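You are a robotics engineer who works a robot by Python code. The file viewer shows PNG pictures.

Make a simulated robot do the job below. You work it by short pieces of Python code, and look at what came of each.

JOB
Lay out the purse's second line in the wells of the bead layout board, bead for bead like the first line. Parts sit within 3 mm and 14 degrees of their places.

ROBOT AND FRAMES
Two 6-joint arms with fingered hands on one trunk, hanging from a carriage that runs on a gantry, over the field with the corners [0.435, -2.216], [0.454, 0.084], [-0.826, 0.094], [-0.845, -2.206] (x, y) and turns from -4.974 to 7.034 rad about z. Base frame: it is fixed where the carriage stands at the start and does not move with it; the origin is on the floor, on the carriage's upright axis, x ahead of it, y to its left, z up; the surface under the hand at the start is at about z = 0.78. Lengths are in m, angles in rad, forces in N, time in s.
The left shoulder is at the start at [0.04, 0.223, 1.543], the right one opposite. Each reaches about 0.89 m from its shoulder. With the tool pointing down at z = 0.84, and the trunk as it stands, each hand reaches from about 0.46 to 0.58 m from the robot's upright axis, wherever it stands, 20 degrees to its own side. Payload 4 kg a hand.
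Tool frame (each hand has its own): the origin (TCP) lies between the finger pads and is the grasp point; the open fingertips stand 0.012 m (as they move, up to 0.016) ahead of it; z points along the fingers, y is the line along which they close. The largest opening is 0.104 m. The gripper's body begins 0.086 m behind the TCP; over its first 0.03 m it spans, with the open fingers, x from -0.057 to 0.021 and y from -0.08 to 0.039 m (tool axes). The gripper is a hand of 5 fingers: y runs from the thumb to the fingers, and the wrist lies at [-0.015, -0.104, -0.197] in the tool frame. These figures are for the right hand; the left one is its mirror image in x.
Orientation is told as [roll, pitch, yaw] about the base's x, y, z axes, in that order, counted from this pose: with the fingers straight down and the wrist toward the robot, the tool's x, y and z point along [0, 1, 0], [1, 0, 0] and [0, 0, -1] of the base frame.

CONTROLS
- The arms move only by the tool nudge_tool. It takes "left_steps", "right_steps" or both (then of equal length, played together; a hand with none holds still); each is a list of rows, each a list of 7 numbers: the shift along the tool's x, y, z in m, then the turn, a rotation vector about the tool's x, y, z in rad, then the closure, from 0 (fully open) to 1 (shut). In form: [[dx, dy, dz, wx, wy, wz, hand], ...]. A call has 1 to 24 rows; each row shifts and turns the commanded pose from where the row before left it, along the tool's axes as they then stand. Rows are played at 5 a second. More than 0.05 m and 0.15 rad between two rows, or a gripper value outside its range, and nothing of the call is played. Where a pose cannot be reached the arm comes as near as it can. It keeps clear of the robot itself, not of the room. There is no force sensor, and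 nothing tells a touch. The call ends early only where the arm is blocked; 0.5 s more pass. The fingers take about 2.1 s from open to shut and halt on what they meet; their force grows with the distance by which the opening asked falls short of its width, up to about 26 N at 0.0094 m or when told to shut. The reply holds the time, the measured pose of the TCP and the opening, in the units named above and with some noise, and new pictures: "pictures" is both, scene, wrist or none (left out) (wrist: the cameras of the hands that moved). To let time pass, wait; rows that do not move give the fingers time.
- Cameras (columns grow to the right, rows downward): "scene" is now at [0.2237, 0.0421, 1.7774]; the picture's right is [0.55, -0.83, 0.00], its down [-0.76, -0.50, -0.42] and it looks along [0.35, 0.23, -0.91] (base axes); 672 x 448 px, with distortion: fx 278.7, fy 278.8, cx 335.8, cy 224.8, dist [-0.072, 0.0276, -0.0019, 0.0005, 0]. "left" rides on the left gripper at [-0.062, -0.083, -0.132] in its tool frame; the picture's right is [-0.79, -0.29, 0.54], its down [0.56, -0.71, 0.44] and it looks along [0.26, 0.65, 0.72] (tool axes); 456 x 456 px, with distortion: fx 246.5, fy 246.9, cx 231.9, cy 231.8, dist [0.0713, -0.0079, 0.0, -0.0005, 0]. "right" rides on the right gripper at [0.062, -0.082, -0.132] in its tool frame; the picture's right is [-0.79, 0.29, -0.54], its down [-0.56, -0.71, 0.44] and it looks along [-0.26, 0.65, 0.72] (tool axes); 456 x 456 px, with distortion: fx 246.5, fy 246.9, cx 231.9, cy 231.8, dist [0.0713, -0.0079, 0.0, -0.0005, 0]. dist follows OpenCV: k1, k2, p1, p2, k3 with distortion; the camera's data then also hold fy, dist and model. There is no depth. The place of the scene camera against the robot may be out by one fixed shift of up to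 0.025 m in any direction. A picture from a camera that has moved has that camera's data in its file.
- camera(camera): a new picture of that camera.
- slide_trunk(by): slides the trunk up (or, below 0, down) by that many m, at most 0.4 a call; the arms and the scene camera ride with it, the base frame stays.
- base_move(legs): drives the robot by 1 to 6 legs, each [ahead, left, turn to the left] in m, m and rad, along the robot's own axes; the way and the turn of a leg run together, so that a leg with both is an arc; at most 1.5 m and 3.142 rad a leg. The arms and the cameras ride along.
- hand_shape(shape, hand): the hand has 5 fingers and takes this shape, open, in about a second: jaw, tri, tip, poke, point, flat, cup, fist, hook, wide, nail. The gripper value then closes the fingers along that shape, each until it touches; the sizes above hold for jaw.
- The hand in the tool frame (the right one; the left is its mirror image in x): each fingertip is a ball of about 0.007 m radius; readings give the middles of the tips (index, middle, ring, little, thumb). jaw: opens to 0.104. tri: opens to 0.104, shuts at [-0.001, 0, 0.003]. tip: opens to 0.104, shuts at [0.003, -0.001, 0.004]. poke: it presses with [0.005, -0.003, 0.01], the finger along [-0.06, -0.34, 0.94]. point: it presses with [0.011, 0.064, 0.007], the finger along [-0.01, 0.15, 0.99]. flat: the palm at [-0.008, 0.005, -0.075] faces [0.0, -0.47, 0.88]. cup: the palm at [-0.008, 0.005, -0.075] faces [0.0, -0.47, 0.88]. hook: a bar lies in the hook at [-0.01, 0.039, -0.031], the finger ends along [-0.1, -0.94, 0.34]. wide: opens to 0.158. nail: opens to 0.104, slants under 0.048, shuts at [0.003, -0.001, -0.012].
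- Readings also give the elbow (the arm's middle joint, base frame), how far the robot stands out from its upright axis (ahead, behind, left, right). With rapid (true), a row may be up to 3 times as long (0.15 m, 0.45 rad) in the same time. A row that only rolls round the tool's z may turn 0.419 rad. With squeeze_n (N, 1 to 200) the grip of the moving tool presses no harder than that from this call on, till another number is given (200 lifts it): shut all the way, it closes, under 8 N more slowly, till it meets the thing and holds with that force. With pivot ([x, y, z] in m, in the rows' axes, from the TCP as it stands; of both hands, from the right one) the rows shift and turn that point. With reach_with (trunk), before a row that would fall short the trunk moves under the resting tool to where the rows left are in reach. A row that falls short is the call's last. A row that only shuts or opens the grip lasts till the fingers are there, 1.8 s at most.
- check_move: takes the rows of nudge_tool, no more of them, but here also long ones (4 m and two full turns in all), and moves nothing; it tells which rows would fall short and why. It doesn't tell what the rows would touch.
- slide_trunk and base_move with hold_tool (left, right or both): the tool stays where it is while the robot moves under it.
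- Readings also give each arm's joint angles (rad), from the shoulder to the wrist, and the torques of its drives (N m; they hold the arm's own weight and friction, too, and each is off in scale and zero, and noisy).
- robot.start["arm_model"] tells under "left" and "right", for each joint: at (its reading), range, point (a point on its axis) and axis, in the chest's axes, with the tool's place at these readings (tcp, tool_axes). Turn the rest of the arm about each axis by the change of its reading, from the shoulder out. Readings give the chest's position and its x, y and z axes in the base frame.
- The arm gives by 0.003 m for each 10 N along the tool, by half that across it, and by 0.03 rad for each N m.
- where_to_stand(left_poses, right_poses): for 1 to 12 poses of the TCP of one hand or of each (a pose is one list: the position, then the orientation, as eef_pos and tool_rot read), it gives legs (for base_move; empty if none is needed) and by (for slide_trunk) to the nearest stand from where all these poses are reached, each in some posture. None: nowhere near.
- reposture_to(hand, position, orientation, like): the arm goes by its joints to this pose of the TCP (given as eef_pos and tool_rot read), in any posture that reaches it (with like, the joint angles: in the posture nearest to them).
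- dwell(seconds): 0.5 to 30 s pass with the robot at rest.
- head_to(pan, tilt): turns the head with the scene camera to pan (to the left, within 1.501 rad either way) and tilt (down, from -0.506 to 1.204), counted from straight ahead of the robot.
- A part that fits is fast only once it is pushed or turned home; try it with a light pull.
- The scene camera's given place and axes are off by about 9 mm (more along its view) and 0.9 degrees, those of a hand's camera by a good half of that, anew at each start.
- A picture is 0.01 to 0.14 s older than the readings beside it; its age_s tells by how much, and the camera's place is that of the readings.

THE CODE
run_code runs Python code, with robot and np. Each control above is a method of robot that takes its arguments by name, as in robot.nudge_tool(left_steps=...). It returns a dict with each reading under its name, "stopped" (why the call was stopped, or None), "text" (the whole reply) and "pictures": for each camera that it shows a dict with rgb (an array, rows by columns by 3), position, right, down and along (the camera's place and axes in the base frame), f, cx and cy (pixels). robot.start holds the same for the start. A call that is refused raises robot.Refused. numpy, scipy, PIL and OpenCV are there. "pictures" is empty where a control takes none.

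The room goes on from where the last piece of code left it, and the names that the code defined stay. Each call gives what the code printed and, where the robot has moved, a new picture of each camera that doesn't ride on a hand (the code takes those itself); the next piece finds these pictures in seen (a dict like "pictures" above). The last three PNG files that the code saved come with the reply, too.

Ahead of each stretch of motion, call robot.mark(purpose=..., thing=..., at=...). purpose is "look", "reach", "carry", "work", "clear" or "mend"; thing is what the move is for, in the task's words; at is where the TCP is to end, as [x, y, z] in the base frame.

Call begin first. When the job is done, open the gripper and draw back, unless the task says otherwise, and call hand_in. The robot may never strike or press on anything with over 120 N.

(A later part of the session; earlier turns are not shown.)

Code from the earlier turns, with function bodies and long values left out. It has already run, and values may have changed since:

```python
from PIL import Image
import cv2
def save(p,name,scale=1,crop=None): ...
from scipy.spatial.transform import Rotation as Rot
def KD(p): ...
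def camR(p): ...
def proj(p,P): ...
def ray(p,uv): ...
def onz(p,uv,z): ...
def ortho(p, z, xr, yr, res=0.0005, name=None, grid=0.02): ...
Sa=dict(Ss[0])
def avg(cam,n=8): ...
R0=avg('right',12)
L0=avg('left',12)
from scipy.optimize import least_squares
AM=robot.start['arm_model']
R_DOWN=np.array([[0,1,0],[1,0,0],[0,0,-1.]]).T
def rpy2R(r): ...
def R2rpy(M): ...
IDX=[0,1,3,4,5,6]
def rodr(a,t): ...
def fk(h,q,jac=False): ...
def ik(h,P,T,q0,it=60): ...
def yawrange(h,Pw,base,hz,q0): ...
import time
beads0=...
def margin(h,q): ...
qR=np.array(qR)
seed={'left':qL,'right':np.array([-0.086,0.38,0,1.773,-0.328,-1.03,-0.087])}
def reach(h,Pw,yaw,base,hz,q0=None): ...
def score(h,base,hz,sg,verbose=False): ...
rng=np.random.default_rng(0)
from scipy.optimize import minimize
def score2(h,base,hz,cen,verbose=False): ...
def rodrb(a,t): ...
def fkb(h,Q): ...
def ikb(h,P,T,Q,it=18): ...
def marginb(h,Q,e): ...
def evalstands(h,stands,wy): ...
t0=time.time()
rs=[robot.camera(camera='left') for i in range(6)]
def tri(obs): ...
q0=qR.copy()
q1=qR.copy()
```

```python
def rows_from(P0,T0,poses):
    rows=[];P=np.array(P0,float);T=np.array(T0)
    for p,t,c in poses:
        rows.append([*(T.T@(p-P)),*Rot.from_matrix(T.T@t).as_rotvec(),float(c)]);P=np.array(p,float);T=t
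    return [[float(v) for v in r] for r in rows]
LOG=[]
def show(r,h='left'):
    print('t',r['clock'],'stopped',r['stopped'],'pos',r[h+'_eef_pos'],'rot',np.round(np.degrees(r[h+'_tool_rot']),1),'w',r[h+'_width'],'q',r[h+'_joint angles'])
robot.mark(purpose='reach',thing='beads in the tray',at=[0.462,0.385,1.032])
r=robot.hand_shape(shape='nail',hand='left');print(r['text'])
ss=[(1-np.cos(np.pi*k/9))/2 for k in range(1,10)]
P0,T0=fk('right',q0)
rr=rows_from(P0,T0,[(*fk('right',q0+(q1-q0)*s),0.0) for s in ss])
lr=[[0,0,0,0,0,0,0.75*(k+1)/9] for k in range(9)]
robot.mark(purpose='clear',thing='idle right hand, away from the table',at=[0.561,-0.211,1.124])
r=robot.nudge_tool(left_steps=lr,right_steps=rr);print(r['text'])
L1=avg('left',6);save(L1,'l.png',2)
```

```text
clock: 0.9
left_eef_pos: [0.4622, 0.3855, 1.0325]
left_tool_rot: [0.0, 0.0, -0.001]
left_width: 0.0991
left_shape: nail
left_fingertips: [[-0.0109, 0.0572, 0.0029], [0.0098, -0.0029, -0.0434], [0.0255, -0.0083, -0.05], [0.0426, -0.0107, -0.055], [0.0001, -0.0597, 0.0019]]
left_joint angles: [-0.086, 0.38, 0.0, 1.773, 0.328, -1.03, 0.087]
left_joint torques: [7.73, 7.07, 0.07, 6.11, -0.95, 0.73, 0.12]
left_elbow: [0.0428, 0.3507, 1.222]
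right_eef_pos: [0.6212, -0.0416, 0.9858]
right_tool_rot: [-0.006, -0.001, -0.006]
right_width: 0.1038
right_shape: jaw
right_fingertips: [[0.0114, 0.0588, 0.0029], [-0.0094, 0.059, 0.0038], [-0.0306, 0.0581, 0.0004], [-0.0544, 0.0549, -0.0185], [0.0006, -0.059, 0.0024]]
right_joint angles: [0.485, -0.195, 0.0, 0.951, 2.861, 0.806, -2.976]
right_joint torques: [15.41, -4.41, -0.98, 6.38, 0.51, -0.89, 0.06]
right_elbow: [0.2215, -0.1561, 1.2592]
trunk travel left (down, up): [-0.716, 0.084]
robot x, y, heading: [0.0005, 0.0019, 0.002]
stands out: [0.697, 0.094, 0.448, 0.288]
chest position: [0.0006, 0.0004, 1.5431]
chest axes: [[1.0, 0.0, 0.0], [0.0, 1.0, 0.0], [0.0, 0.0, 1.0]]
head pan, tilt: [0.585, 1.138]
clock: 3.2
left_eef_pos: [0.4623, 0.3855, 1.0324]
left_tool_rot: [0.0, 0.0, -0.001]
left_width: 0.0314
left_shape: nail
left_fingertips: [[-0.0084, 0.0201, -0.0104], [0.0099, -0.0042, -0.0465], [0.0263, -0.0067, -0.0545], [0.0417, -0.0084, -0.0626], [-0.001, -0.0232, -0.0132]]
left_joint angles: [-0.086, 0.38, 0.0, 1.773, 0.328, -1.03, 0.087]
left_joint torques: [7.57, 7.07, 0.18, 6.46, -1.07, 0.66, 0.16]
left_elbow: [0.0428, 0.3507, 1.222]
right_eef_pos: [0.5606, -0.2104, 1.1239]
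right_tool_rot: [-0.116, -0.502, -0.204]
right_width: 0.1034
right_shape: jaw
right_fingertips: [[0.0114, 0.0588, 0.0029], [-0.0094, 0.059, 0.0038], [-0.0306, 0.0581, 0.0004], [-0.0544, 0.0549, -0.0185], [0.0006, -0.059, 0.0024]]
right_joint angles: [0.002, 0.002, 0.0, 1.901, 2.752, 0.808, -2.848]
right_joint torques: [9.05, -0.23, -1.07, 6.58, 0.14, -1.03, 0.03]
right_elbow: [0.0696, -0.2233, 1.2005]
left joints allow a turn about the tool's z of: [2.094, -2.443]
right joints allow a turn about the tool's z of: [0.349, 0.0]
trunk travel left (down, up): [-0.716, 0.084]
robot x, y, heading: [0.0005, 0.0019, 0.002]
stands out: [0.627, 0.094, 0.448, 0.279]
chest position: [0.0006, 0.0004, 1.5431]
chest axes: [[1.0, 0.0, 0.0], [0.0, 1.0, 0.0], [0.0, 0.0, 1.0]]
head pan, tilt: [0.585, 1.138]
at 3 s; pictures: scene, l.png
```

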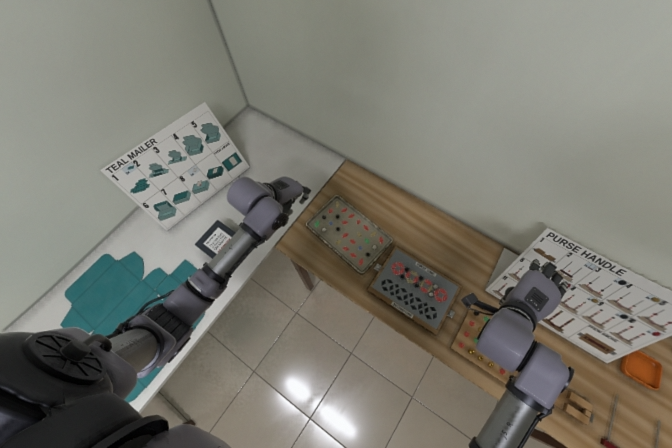

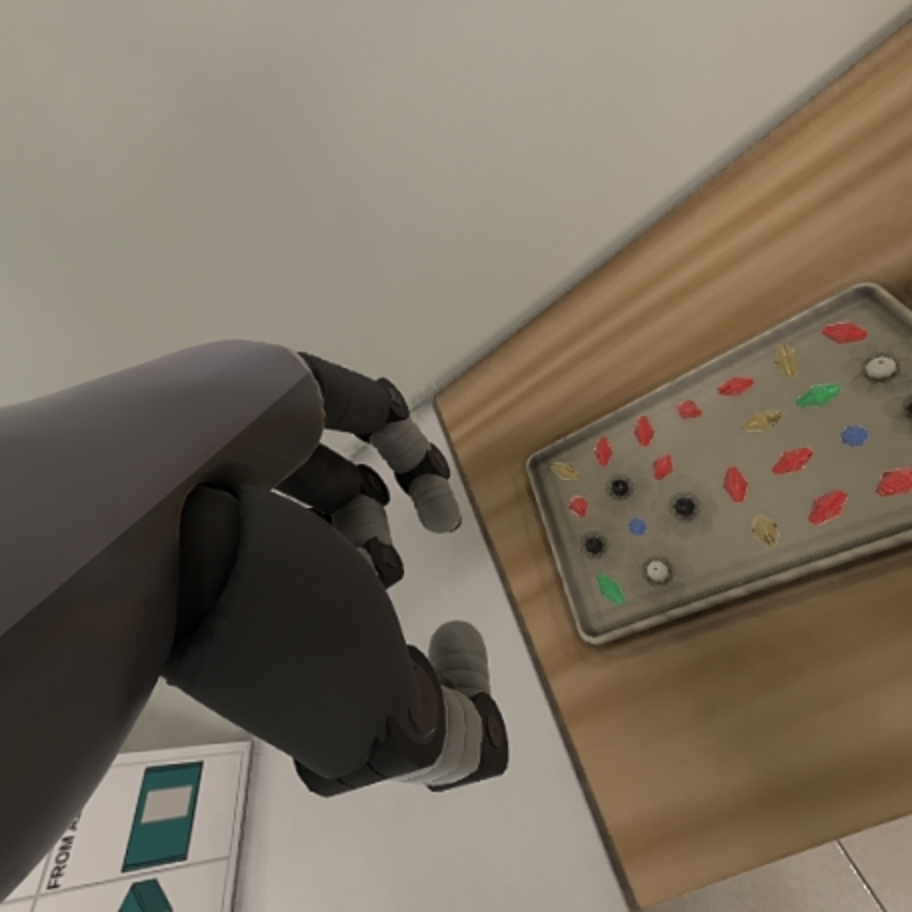

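```python
def tool(r,h='left'): return np.array(r[h+'_eef_pos']),rpy2R(r[h+'_tool_rot'])
rd1=r
P,T=tool(r)
print('cam in tool',T.T@(L1['position']-P),camR(L1)@T)
def zoom(p,crop,scale,pts=None,name='z.png',circ=None):
    im=Image.fromarray(np.asarray(p['rgb']).astype(np.uint8)).crop(crop);im=im.resize((im.width*scale,im.height*scale),Image.BICUBIC);a=np.array(im)
    if pts is not None:
        for i,uv in enumerate(pts):
            c=((uv[0]+0.5-crop[0])*scale,(uv[1]+0.5-crop[1])*scale);c=(int(c[0]),int(c[1]))
            cv2.drawMarker(a,c,(0,255,255),cv2.MARKER_CROSS,10,1)
            if circ is not None: cv2.circle(a,c,int(circ[i]*scale),(0,255,255),1)
    if name: Image.fromarray(a).save(name)
    return a
tp=P+np.array(r['left_fingertips'])@T.T
uv=proj(L1,tp);print(uv)
zoom(L1,(150,190,290,410),5,uv,'z.png',0.007*246.5/((tp-L1['position'])@L1['along']))
P,T=tool(robot.start);tp=P+np.array(robot.start['left_fingertips'])@T.T;uv=proj(L0,tp);print(uv)
zoom(L0,(140,180,310,450),4,uv,'z0.png',0.007*246.5/((tp-L0['position'])@L0['along']));
S1=avg('scene',6);save(S1,'s.png',8,(220,160,340,250))
```

```text
cam in tool [-0.0612 -0.0849 -0.1316] [[-0.7884 -0.2885  0.5434]
 [ 0.5587 -0.7054  0.4361]
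 [ 0.2575  0.6474  0.7174]]
[[223.0218 243.8843]
 [169.5096 269.3122]
 [135.2861 285.0123]
 [ 99.72   299.4454]
 [230.2475 305.5988]]
[[222.1407 214.409 ]
 [203.0054 227.4995]
 [182.5287 239.9671]
 [145.1698 251.3799]
 [265.2816 379.419 ]]
at 3 s; pictures: z.png, z0.png, s.png
```

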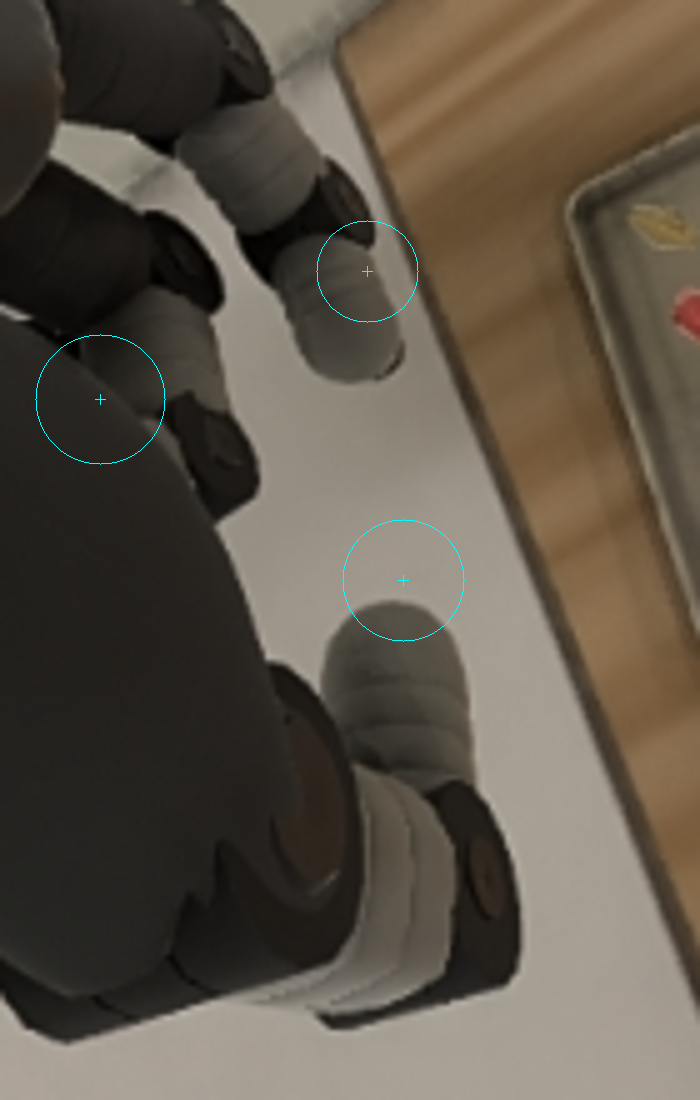

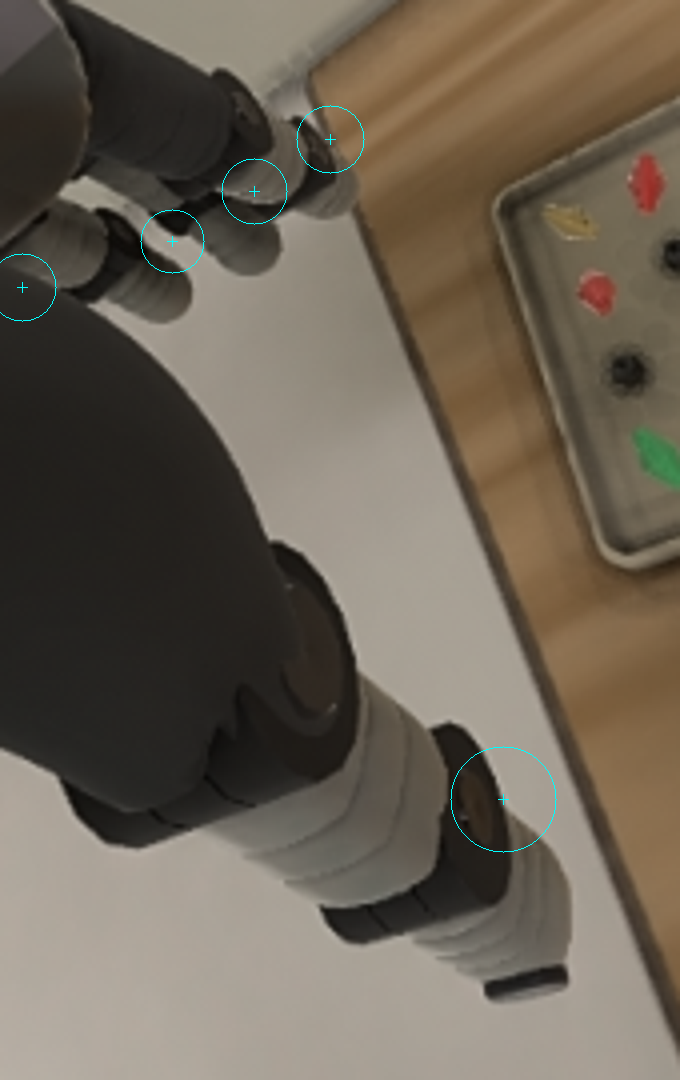

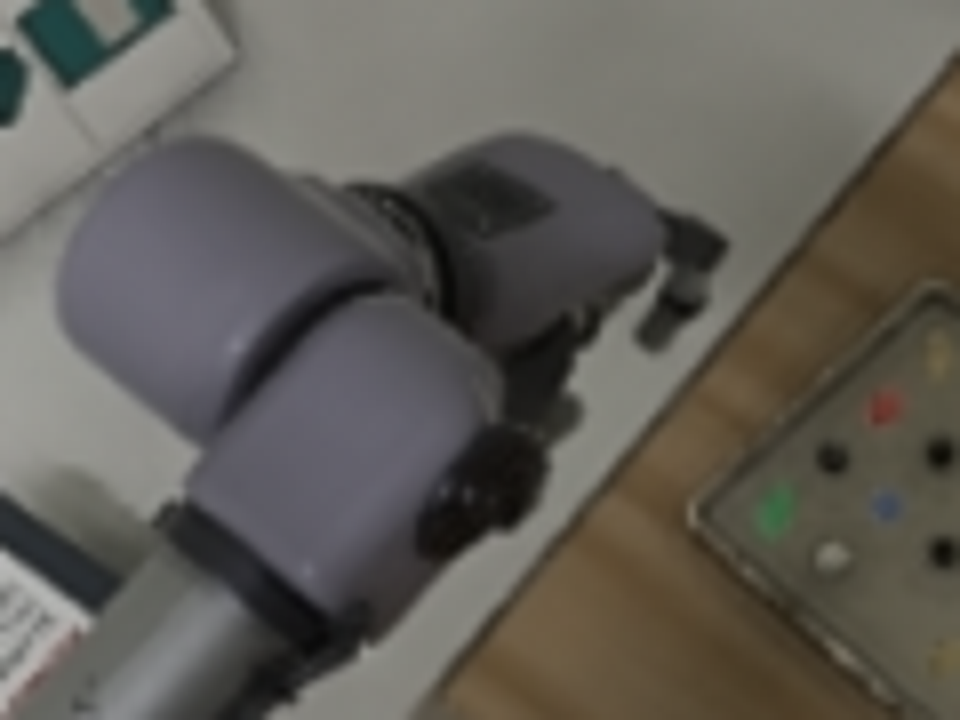

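```python
rounds0=[('black',.594,.339),('black',.561,.382),('black',.55,.308),('black',.53,.16),('white',.567,.155),('white',.519,.35)]
def evalstands(h,stands):
    T=[]
    for z in(0.795,0.86):
        for c,x,y,a in beads0:
            a=(a+90)%180-90+12
            T+= [(x+0.008,y,z,a-90),(x+0.008,y,z,a+90)]
    for z in(0.81,0.86):
        for x,y,v in[(.5,.04,12),(.465,.04,12),(.5,-.136,12),(.465,-.136,12),(.483,.057,-78),(.483,-.153,-78)]: T.append((x,y,z,v))
    T=np.array(T);n=len(T);S_=np.array(stands);N=len(S_)
    rel=T[None,:,:3]-S_[:,None,[0,1,3]];c=np.cos(S_[:,2])[:,None];s=np.sin(S_[:,2])[:,None]
    P=np.stack([c*rel[...,0]+s*rel[...,1],-s*rel[...,0]+c*rel[...,1],rel[...,2]],-1).reshape(-1,3)
    yaw=(np.radians(T[None,:,3])-S_[:,2][:,None]).ravel()
    TT=rodrb(np.array([0,0,1.]),yaw)@R_DOWN
    Q=np.tile(seed[h],(len(P),1));Q[:,6]+=yaw*0.9
    Q,e=ikb(h,P,TT,Q);m=marginb(h,Q,e).reshape(N,n)
    mb=m[:,:64].reshape(N,2,16,2).min(1)
    return np.minimum(mb.max(2).min(1),m[:,64:].min(1)),mb,m[:,64:],Q.reshape(N,n,7)
st=np.c_[rng.uniform(-0.16,0.06,900),rng.uniform(-0.05,0.075,900),rng.uniform(-1.05,-0.55,900),rng.uniform(1.15,1.42,900)]
sc,mb,mw,Q=evalstands('left',st)
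for rep in range(4):
    top=st[np.argsort(-sc)[:15]]
    st=np.repeat(top,24,0)+rng.normal(size=(360,4))*[0.012,0.015,0.03,0.015];st[::24]=top;st[:,1]=np.minimum(st[:,1],0.075)
    sc,mb,mw,Q=evalstands('left',st)
o=np.argsort(-sc)[:6];print(np.c_[st[o],sc[o]]);print(np.round(mb[o[0]].T,2),np.round(mw[o[0]],2));print(np.round(Q[o[0],64:70],2))
k=mb[o[0]].argmax(1);print(np.round(Q[o[0],np.arange(16)*2+k],2))
```

```text
[[-0.0749  0.075  -0.8219  1.3634  0.1587]
 [-0.0825  0.075  -0.8059  1.3544  0.1551]
 [-0.0779  0.0675 -0.8065  1.357   0.1549]
 [-0.0661  0.0738 -0.8284  1.373   0.1532]
 [-0.087   0.075  -0.7973  1.3474  0.1526]
 [-0.0697  0.075  -0.8206  1.3693  0.1504]]
[[ 0.18 -1.   -1.    0.24  0.36  0.19  0.37 -1.   -1.    0.45  0.42  0.07  0.18  0.35  0.13  0.19]
 [-1.    0.29  0.35 -1.   -1.    0.22 -1.    0.26  0.51 -1.    0.17  0.56  0.08  0.59  0.56 -0.26]] [0.51 0.44 0.25 0.19 0.53 0.49 0.53 0.45 0.23 0.16 0.54 0.5 ]
[[-0.08  0.11  0.    1.6  -0.48 -1.21  1.16]
 [-0.15  0.04  0.    1.67 -0.54 -1.22  1.16]
 [ 0.3  -0.15  0.    1.11 -0.77 -1.17  1.28]
 [ 0.23 -0.21  0.    1.19 -0.83 -1.19  1.28]
 [-0.24  0.6   0.    1.75  0.92 -0.91 -0.56]
 [ 0.25  0.09  0.    1.39  0.45 -1.1  -0.63]]
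[[-0.08  1.01  0.    0.69  1.97 -0.79 -1.33]
 [ 0.16  0.64  0.    0.89  0.06 -1.42  2.01]
 [ 0.14  0.59  0.    0.98 -0.   -1.45  1.98]
 [-0.2   0.96  0.    1.14  1.64 -0.66 -0.94]
 [-0.27  0.71  0.    1.39  0.22 -0.67  0.89]
 [ 0.32  0.4   0.    0.92 -0.19 -1.57  2.06]
 [-0.13  0.75  0.    1.37  1.01 -0.68 -0.38]
 [ 0.11  0.7   0.    0.9   0.24 -1.56  2.26]
 [-0.18  0.65  0.    1.34  0.02 -1.34  1.87]
 [-0.37  0.68  0.    1.51  0.04 -0.8   1.2 ]
 [-0.2   0.99  0.    1.1   1.85 -1.1  -1.69]
 [-0.44  0.63  0.    1.62 -0.09 -0.95  1.42]
 [-0.49  1.09  0.    1.33  2.03 -0.81 -1.58]
 [-0.44  0.53  0.    1.69 -0.18 -1.21  1.65]
 [-0.45  0.5   0.    1.72 -0.2  -1.03  1.4 ]
 [-0.53  0.76  0.    1.74  0.68 -0.52  0.04]]
at 3 s; pictures: none, as the robot has not moved
```

```python
VIEWS={}
def view(name,r,n=6):
    a=avg('left',n);a['rd']={k:v for k,v in r.items() if k not in('pictures','text')};VIEWS[name]=a;return a
L0['rd']={k:v for k,v in robot.start.items() if k not in('pictures','text','arm_model')};VIEWS['v0']=L0
L1['rd']={k:v for k,v in rd1.items() if k not in('pictures','text')};VIEWS['v1']=L1
robot.mark(purpose='reach',thing='working stand for the bead tray and layout board',at=[0.527,-0.005,1.032])
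r=robot.hand_shape(shape='tip',hand='left')
r=robot.base_move(legs=[[-0.0947,0.0373,-0.82]]);print(r['text'])
v=view('v2',r);save(v,'l.png',2)
P,T=tool(r)
print('cam in tool',T.T@(v['position']-P),camR(v)@T)
```

```text
clock: 6.7
left_eef_pos: [0.5262, -0.0065, 1.033]
left_tool_rot: [-0.001, 0.0, -0.823]
left_width: 0.1026
left_shape: tip
left_fingertips: [[-0.0109, 0.0584, 0.0031], [0.0099, -0.0042, -0.0465], [0.0263, -0.0067, -0.0545], [0.0417, -0.0084, -0.0626], [0.0005, -0.0591, 0.002]]
left_joint angles: [-0.086, 0.38, 0.0, 1.773, 0.328, -1.03, 0.087]
left_joint torques: [7.44, 7.86, 0.07, 6.32, -0.9, 0.8, 0.21]
left_elbow: [0.2148, 0.274, 1.2227]
right_eef_pos: [0.1573, -0.4836, 1.1239]
right_tool_rot: [-0.116, -0.499, -1.027]
right_width: 0.1034
right_shape: jaw
right_fingertips: [[0.0114, 0.0588, 0.0029], [-0.0094, 0.059, 0.0038], [-0.0306, 0.0581, 0.0004], [-0.0544, 0.0549, -0.0185], [0.0006, -0.059, 0.0024]]
right_joint angles: [0.002, 0.002, 0.0, 1.901, 2.752, 0.808, -2.848]
right_joint torques: [8.63, -0.64, -1.02, 6.64, 0.15, -1.12, 0.06]
right_elbow: [-0.1868, -0.1349, 1.1976]
trunk travel left (down, up): [-0.716, 0.084]
robot x, y, heading: [-0.075, 0.0725, -0.825]
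stands out: [0.626, 0.094, 0.448, 0.278]
chest position: [-0.0691, 0.0698, 1.5423]
chest axes: [[0.6791, -0.7341, -0.0002], [0.7341, 0.6791, 0.0003], [-0.0001, -0.0003, 1.0]]
head pan, tilt: [0.585, 1.138]
cam in tool [-0.061  -0.0824 -0.1312] [[-0.7878 -0.2891  0.5438]
 [ 0.5596 -0.7048  0.4361]
 [ 0.2572  0.6478  0.7171]]
at 7 s; pictures: scene, l.png
```

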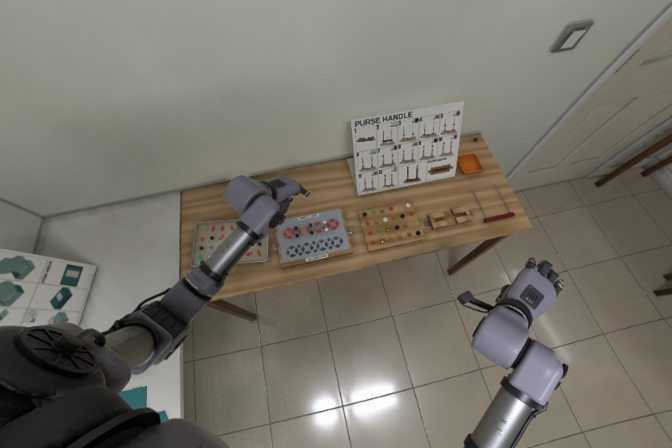

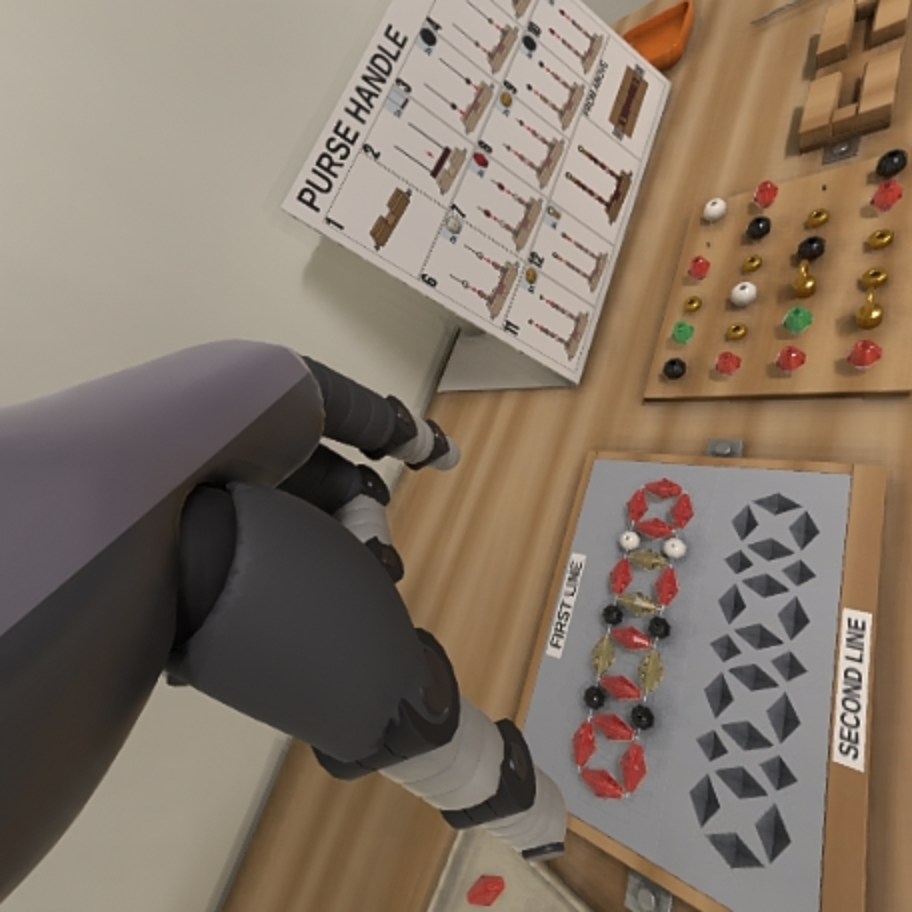

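```python
v=VIEWS['v2']
zoom(v,(270,220,440,456),5,name='z.png')
# white beads and black beads in R0 and v2
pr={'w1':((165.3,405),(314.5,270)),'w2':((149,445),(337,274)),'b1':((118,383.5),(305.5,307)),'b2':((96,425),(329,313)),'b3':((64,360.5),(297,348)),'b4':((34.5,402),(321,358)),'corner':((33,283.5),(264,402))}
for k,(a,b) in pr.items(): print(k,tri([(R0,np.array(a)),(v,np.array(b))]))
```

```text
w1 (array([ 0.5615, -0.0933,  0.8071]), [array([-5.5,  0.1]), array([-0.8, -3.8])])
w2 (array([ 0.5302, -0.0936,  0.8051]), [array([-6. ,  0.2]), array([-0.8, -3.9])])
b1 (array([ 0.5627, -0.0383,  0.8044]), [array([-6.3, -0.5]), array([-0.4, -4.3])])
b2 (array([ 0.5304, -0.0389,  0.8036]), [array([-6.7, -0.3]), array([-0.4, -4.4])])
b3 (array([0.5643, 0.0171, 0.7956]), [array([-6.7, -1.2]), array([ 0.2, -4.6])])
b4 (array([0.5312, 0.0172, 0.7967]), [array([-8.1, -0.9]), array([ 0.1, -5.2])])
corner (array([0.6286, 0.1071, 0.7169]), [array([-12.2,  -3.2]), array([ 1. , -9.4])])
at 7 s; pictures: z.png
```

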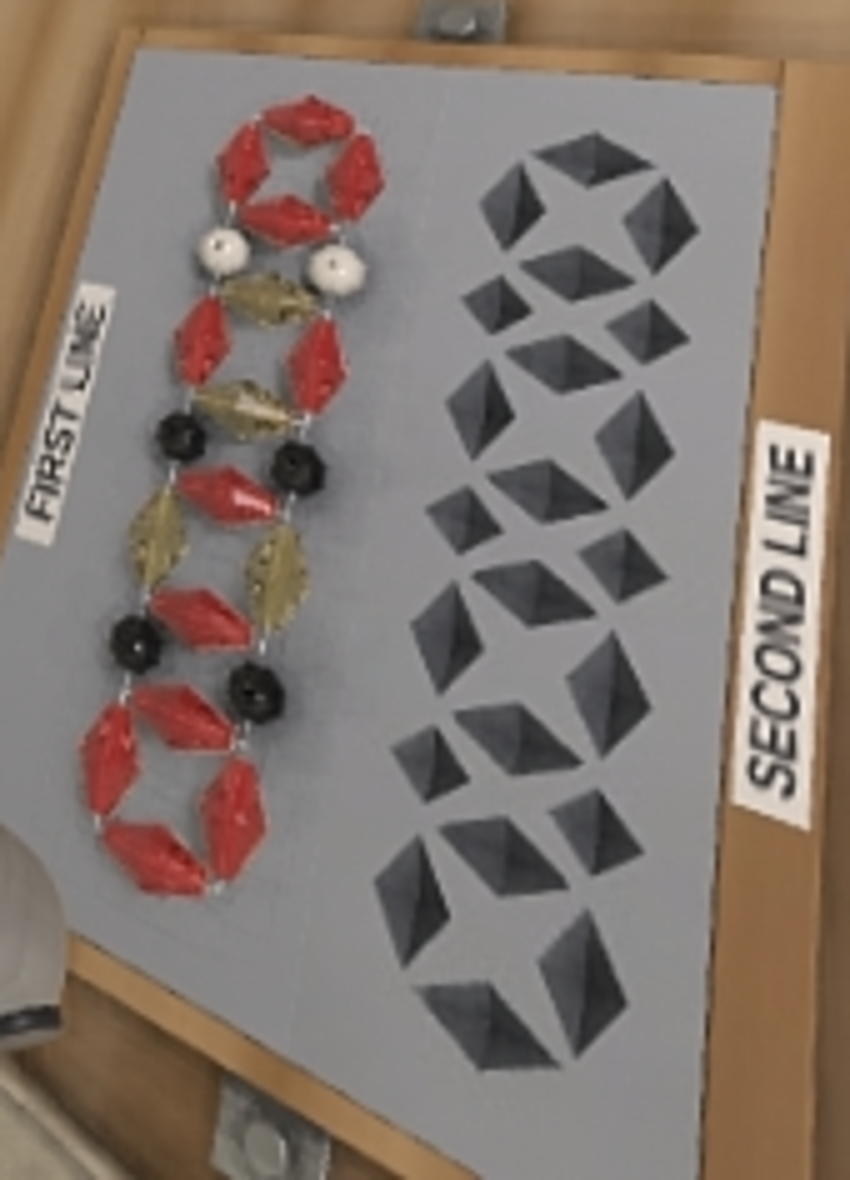

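```python
robot.mark(purpose='reach',thing='working height over the layout board',at=[0.526,-0.006,0.913])
r=robot.slide_trunk(by=-0.12);show(r);print(r['chest position'])
v=view('v3',r);save(v,'l.png',2)
P,T=tool(r)
print('cam in tool',T.T@(v['position']-P),camR(v)@T)
```

```text
t 8.7 stopped None pos [0.5262, -0.0064, 0.9115] rot [ -0.1   0.  -47.3] w 0.1026 q [-0.086, 0.38, 0.0, 1.773, 0.328, -1.03, 0.087]
[-0.0704, 0.071, 1.4222]
cam in tool [-0.062  -0.0822 -0.1328] [[-0.7886 -0.2874  0.5436]
 [ 0.5579 -0.7062  0.436 ]
 [ 0.2585  0.6471  0.7172]]
at 9 s; pictures: scene, l.png
```

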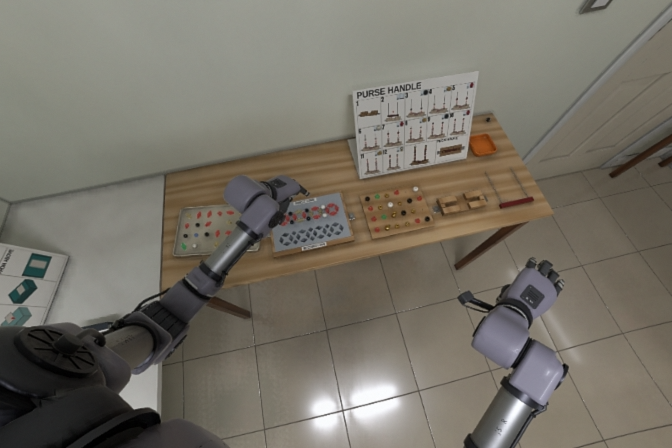

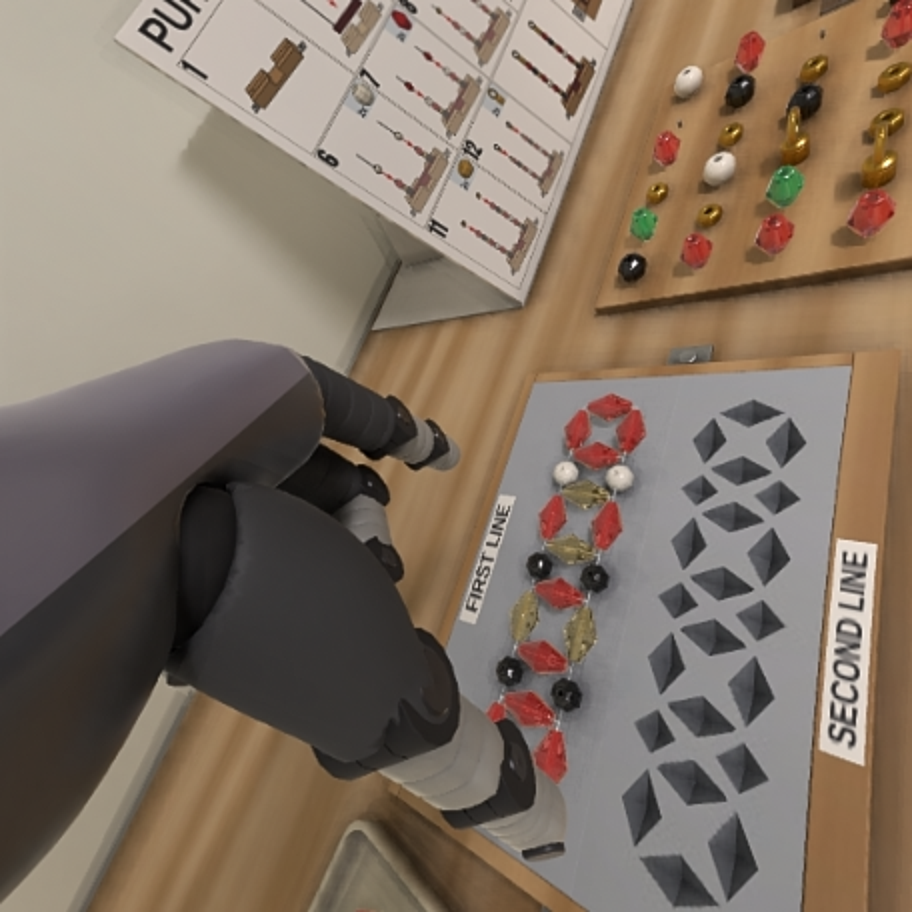

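```python
from scipy import ndimage as ndi
CAM_R0=camR(VIEWS['v1'])@tool(VIEWS['v1']['rd'])[1]   # rows: right, down, along in tool axes
CAM_R0=np.mean([camR(VIEWS[k])@tool(VIEWS[k]['rd'])[1] for k in('v0','v1','v2','v3')],0);u,s,vt=np.linalg.svd(CAM_R0);CAM_R0=u@vt
CAM_P0=np.array([-0.062,-0.083,-0.132])
CAL=np.array([0.,0.010,0.,0,0,0])
def cal(v,c=None,pose=None):
    c=CAL if c is None else c
    P,T=tool(v['rd']) if pose is None else pose
    M=CAM_R0@Rot.from_rotvec(c[3:6]).as_matrix().T@T.T
    o=dict(v);o['position']=P+T@(CAM_P0+c[:3]);o['right'],o['down'],o['along']=M;return o
def calT(v,c=None): return cal(v,c,(np.zeros(3),np.eye(3)))
v2=cal(VIEWS['v2']);v3=cal(VIEWS['v3'])
for a,b in [((314.5,270),(283,236.3)),((337,274),(309.5,239)),((321,358),(283,347)),((297,348),(255,335.5))]:
    print(tri([(v2,np.array(a)),(v3,np.array(b))]))
a=ortho(v2,0.8,(0.42,0.62),(-0.2,0.1),0.0003,'a.png');a=ortho(v3,0.8,(0.42,0.62),(-0.2,0.1),0.0003,'b.png')
```

```text
(array([ 0.5689, -0.0984,  0.7965]), [array([ 0.1, -0. ]), array([-0.1,  0.1])])
(array([ 0.5365, -0.0982,  0.7964]), [array([-0.1,  0. ]), array([ 0.1, -0.1])])
(array([0.5348, 0.0156, 0.8007]), [array([-0. ,  0.1]), array([ 0. , -0.1])])
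(array([0.5686, 0.0156, 0.7965]), [array([-0. ,  0.2]), array([ 0.1, -0.3])])
at 9 s; pictures: a.png, b.png
```

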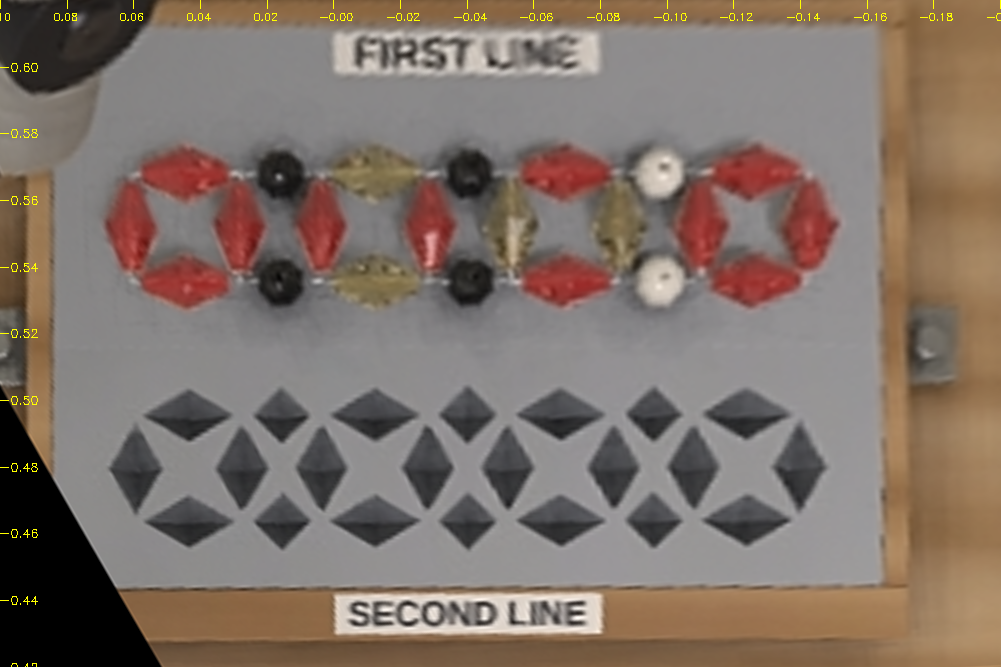

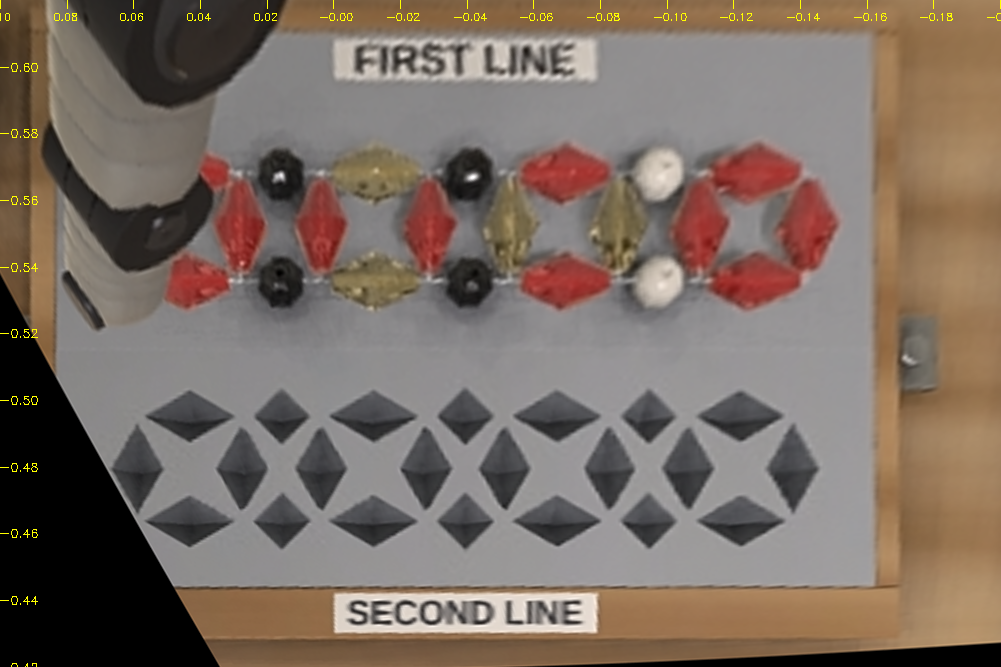

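```python
# board model: x0,y0,z,yaw,pitch,a
def wells_model(b):
    x0,y0,z,yaw,pt,a=b[:6];W={}
    for i in range(4):
        yc=(1.5-i)*pt
        W[f'H{i}f']=(a,yc);W[f'H{i}n']=(-a,yc);W[f'V{i}l']=(0,yc+a);W[f'V{i}r']=(0,yc-a)
        if i<3: W[f'R{i}f']=(a,yc-pt/2);W[f'R{i}n']=(-a,yc-pt/2)
    c,s=np.cos(yaw),np.sin(yaw)
    return {k:np.array([x0+c*u-s*w,y0+s*u+c*w,z]) for k,(u,w) in W.items()}
BOARD=np.array([0.4805,-0.0415,0.792,0,0.057,0.0163])
WH={'H':(0.008,0.0135),'V':(0.0135,0.008),'R':(0.0085,0.0085)}
def gray(v): return np.asarray(v['rgb'],float).mean(2)
def fit_well(v,k,C,rng_=0.0022,debug=False):
    # fit the diamond's 4 edges in the board plane; returns centre, half sizes, residual
    g=gray(v);hx,hy=WH[k[0]];C=np.array(C,float).copy()
    for it in range(3):
        A=[];bb=[];ctr=[]
        for sx,sy in[(1,1),(1,-1),(-1,1),(-1,-1)]:
            n=np.array([sx/hx,sy/hy,0]);d=1/np.linalg.norm(n);n*=d
            for t in np.linspace(0.25,0.75,7):
                p=C+np.array([sx*hx*t,sy*hy*(1-t),0]);w=rng_ if it<2 else 0.0014
                ss=np.linspace(-w,w,31);uv=proj(v,p+ss[:,None]*n)
                if uv.min()<2 or uv.max()>453: return None
                pr=ndi.map_coordinates(g,[uv[:,1],uv[:,0]],order=1);gr=np.gradient(pr);gr=np.maximum(gr,0)
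                j=gr.argmax();m=np.abs(ss-ss[j])<0.0011;ww=gr*m
                if ww.sum()<1e-6: continue
                A.append([n[0],n[1],1]);bb.append((ww*ss).sum()/ww.sum());ctr.append(pr[-3:].mean()-pr[:3].mean())
        A=np.array(A);bb=np.array(bb);sol=np.linalg.lstsq(A,bb,rcond=None)[0];res=bb-A@sol
        C[:2]+=sol[:2];f=1+sol[2]/d;hx*=f;hy*=f
    return C,hx,hy,res.std(),np.min(ctr)
OBS=[]  # (view name, feature, uv)
def add_wells(name,verbose=False,skip=()):
    global OBS
    OBS=[o for o in OBS if not(o[0]==name and o[1][0] in 'HVR')]
    v=cal(VIEWS[name]);n=0
    for k,C in wells_model(BOARD).items():
        if k in skip: continue
        f=fit_well(v,k,C)
        if f is None: continue
        ok=f[3]<0.0003 and f[4]>12
        if verbose: print(name,k,np.round((f[0]-C)[:2]*1000,2),np.round(np.array(f[1:4])*1000,2),round(f[4]),ok)
        if ok: OBS.append((name,k,proj(v,f[0])[0]));n+=1
    return n
add_wells('v2',True);add_wells('v3',True)
```

```text
v2 H0f [0.17 0.41] [ 8.15 13.75  0.1 ] 55 True
v2 H0n [0.17 0.22] [ 8.1  13.67  0.08] 56 True
v2 V0l [0.12 0.28] [13.87  8.22  0.1 ] 61 True
v2 V0r [0.23 0.32] [13.78  8.17  0.07] 65 True
v2 R0f [0.14 0.37] [8.71 8.71 0.1 ] 49 True
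v2 R0n [0.25 0.19] [8.78 8.78 0.15] 57 True
v2 H1f [0.32 0.29] [ 8.13 13.73  0.09] 57 True
v2 H1n [0.35 0.27] [ 8.16 13.76  0.06] 57 True
v2 V1l [0.44 0.28] [13.77  8.16  0.13] 60 True
v2 V1r [0.45 0.3 ] [13.66  8.09  0.14] 62 True
v2 R1f [0.41 0.29] [8.88 8.88 0.11] 47 True
v2 R1n [0.34 0.18] [8.85 8.85 0.09] 60 True
v2 H2f [0.49 0.38] [ 8.12 13.7   0.11] 56 True
v2 H2n [0.59 0.28] [ 8.12 13.7   0.09] 58 True
v2 V2l [0.44 0.29] [13.68  8.1   0.13] 58 True
v2 V2r [0.47 0.28] [13.72  8.13  0.11] 62 True
v2 R2f [0.55 0.39] [8.67 8.67 0.11] 63 True
v2 R2n [0.57 0.34] [8.82 8.82 0.11] 56 True
v2 H3f [0.68 0.54] [ 8.1  13.67  0.14] 49 True
v2 H3n [0.67 0.28] [ 8.15 13.75  0.09] 56 True
v2 V3l [0.58 0.27] [13.71  8.12  0.14] 61 True
v2 V3r [0.69 0.38] [13.79  8.17  0.17] 61 True
v3 H0f [0.56 0.4 ] [ 8.13 13.73  0.08] 58 True
v3 H0n [0.66 0.45] [ 8.16 13.77  0.06] 54 True
v3 V0r [0.62 0.43] [13.79  8.17  0.09] 61 True
v3 R0f [0.52 0.46] [8.7  8.7  0.06] 60 True
v3 R0n [0.66 0.38] [8.82 8.82 0.07] 59 True
v3 H1f [0.58 0.41] [ 8.12 13.71  0.07] 57 True
v3 H1n [0.7  0.49] [ 8.14 13.74  0.06] 57 True
v3 V1l [0.62 0.48] [13.77  8.16  0.06] 64 True
v3 V1r [0.66 0.55] [13.73  8.14  0.08] 62 True
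v3 R1f [0.6  0.54] [8.88 8.88 0.06] 63 True
v3 R1n [0.65 0.55] [8.85 8.85 0.05] 60 True
v3 H2f [0.61 0.6 ] [ 8.09 13.66  0.06] 56 True
v3 H2n [0.74 0.62] [ 8.16 13.76  0.06] 60 True
v3 V2l [0.67 0.57] [13.73  8.14  0.1 ] 63 True
v3 V2r [0.67 0.67] [13.77  8.16  0.09] 66 True
v3 R2f [0.57 0.73] [8.69 8.69 0.07] 59 True
v3 R2n [0.72 0.74] [8.79 8.79 0.11] 59 True
v3 H3f [0.57 0.9 ] [ 8.13 13.71  0.08] 63 True
v3 H3n [0.79 0.7 ] [ 8.14 13.73  0.08] 62 True
v3 V3l [0.72 0.73] [13.7   8.12  0.08] 68 True
v3 V3r [0.76 0.89] [13.83  8.2   0.14] 57 True
at 9 s; pictures: none, as the robot has not moved
```

```python
def arc_pts(v,c,r,a0,a1,n=15,w=3.5):
    im=np.asarray(v['rgb'],float);c=np.array(c,float);out=[]
    for a in np.radians(np.linspace(a0,a1,n)):
        d=np.array([np.cos(a),np.sin(a)]);ss=np.linspace(r-w,r+w,57);uv=c+ss[:,None]*d
        pr=np.stack([ndi.map_coordinates(im[...,k],[uv[:,1],uv[:,0]],order=3,mode='nearest') for k in range(3)],1)
        g=np.linalg.norm(np.gradient(pr,axis=0),axis=1);j=g.argmax();m=np.abs(ss-ss[j])<1.2;ww=(g*m)**2
        out.append(c+d*(ww*ss).sum()/ww.sum())
    return np.array(out)
ARCS=[]
# (view, finger idx, centre px, radius, angles [image coords, y down])
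spec=[('v1',0,(219.3,255),11.3,(60,170)),('v1',4,(228.5,324),14.2,(185,350)),
      ('v0',1,(201.5,240),8.3,(-5,140)),('v0',2,(179.7,252.5),8,(-10,120)),('v0',0,(221,226.5),8,(40,120)),('v3',0,(221,226.5),8,(-30,120))]
ims=[]
for nme,fi,c,r_,(a0,a1) in spec:
    pts=arc_pts(VIEWS[nme],c,r_,a0,a1);ARCS.append((nme,fi,pts))
    ims.append(zoom(VIEWS[nme],(int(c[0])-20,int(c[1])-20,int(c[0])+20,int(c[1])+20),9,pts,None))
Image.fromarray(np.vstack([np.hstack(ims[:3]),np.hstack(ims[3:])])).save('z.png')
def arcres(c,rad):
    out=[]
    for nme,fi,pts in ARCS:
        v=calT(VIEWS[nme],c);d=ray(v,pts);X=np.array(VIEWS[nme]['rd']['left_fingertips'][fi])-v['position']
        out.append(np.linalg.norm(np.cross(d,X),axis=1)-rad[fi])
    return out
def resid(x):
    c=x[:6];b=x[6:12];W=wells_model(b);out=[]
    vs={n:cal(VIEWS[n],c) for n in set(o[0] for o in OBS)}
    for n,k,uv in OBS: out+=list((proj(vs[n],W[k])[0]-uv)/0.3)
    rad=[x[12],x[12],x[12],x[12],x[13]]
    for a in arcres(c,rad): out+=list(a/0.0008)
    out+=list(c[:3]/0.008)+list(c[3:]/0.012)+[(x[12]-0.007)/0.001,(x[13]-0.008)/0.001]
    return np.array(out)
s=least_squares(resid,np.r_[CAL,BOARD,0.007,0.008],x_scale=0.001)
print(s.x,np.sqrt(np.diag(np.linalg.inv(s.jac.T@s.jac))));print([ (round(a.mean()*1000,2),round(a.std()*1000,2)) for a in arcres(s.x[:6],[s.x[12]]*4+[s.x[13]])],s.fun[:2*len(OBS)].std()*0.3)
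```

```text
[-0.0049  0.0036 -0.0023 -0.0017  0.003   0.0138  0.4739 -0.0405  0.7921 -0.0124  0.0574  0.0164  0.0068  0.0073] [0.0007 0.0009 0.001  0.0009 0.0008 0.004  0.001  0.0006 0.0016 0.0041 0.0002 0.0001 0.0002 0.0003]
[(np.float64(-0.38), np.float64(0.98)), (np.float64(-0.03), np.float64(0.27)), (np.float64(0.75), np.float64(0.36)), (np.float64(-0.24), np.float64(0.31)), (np.float64(-0.18), np.float64(0.44)), (np.float64(0.03), np.float64(1.1))] 0.07671434277595539
at 9 s; pictures: z.png
```

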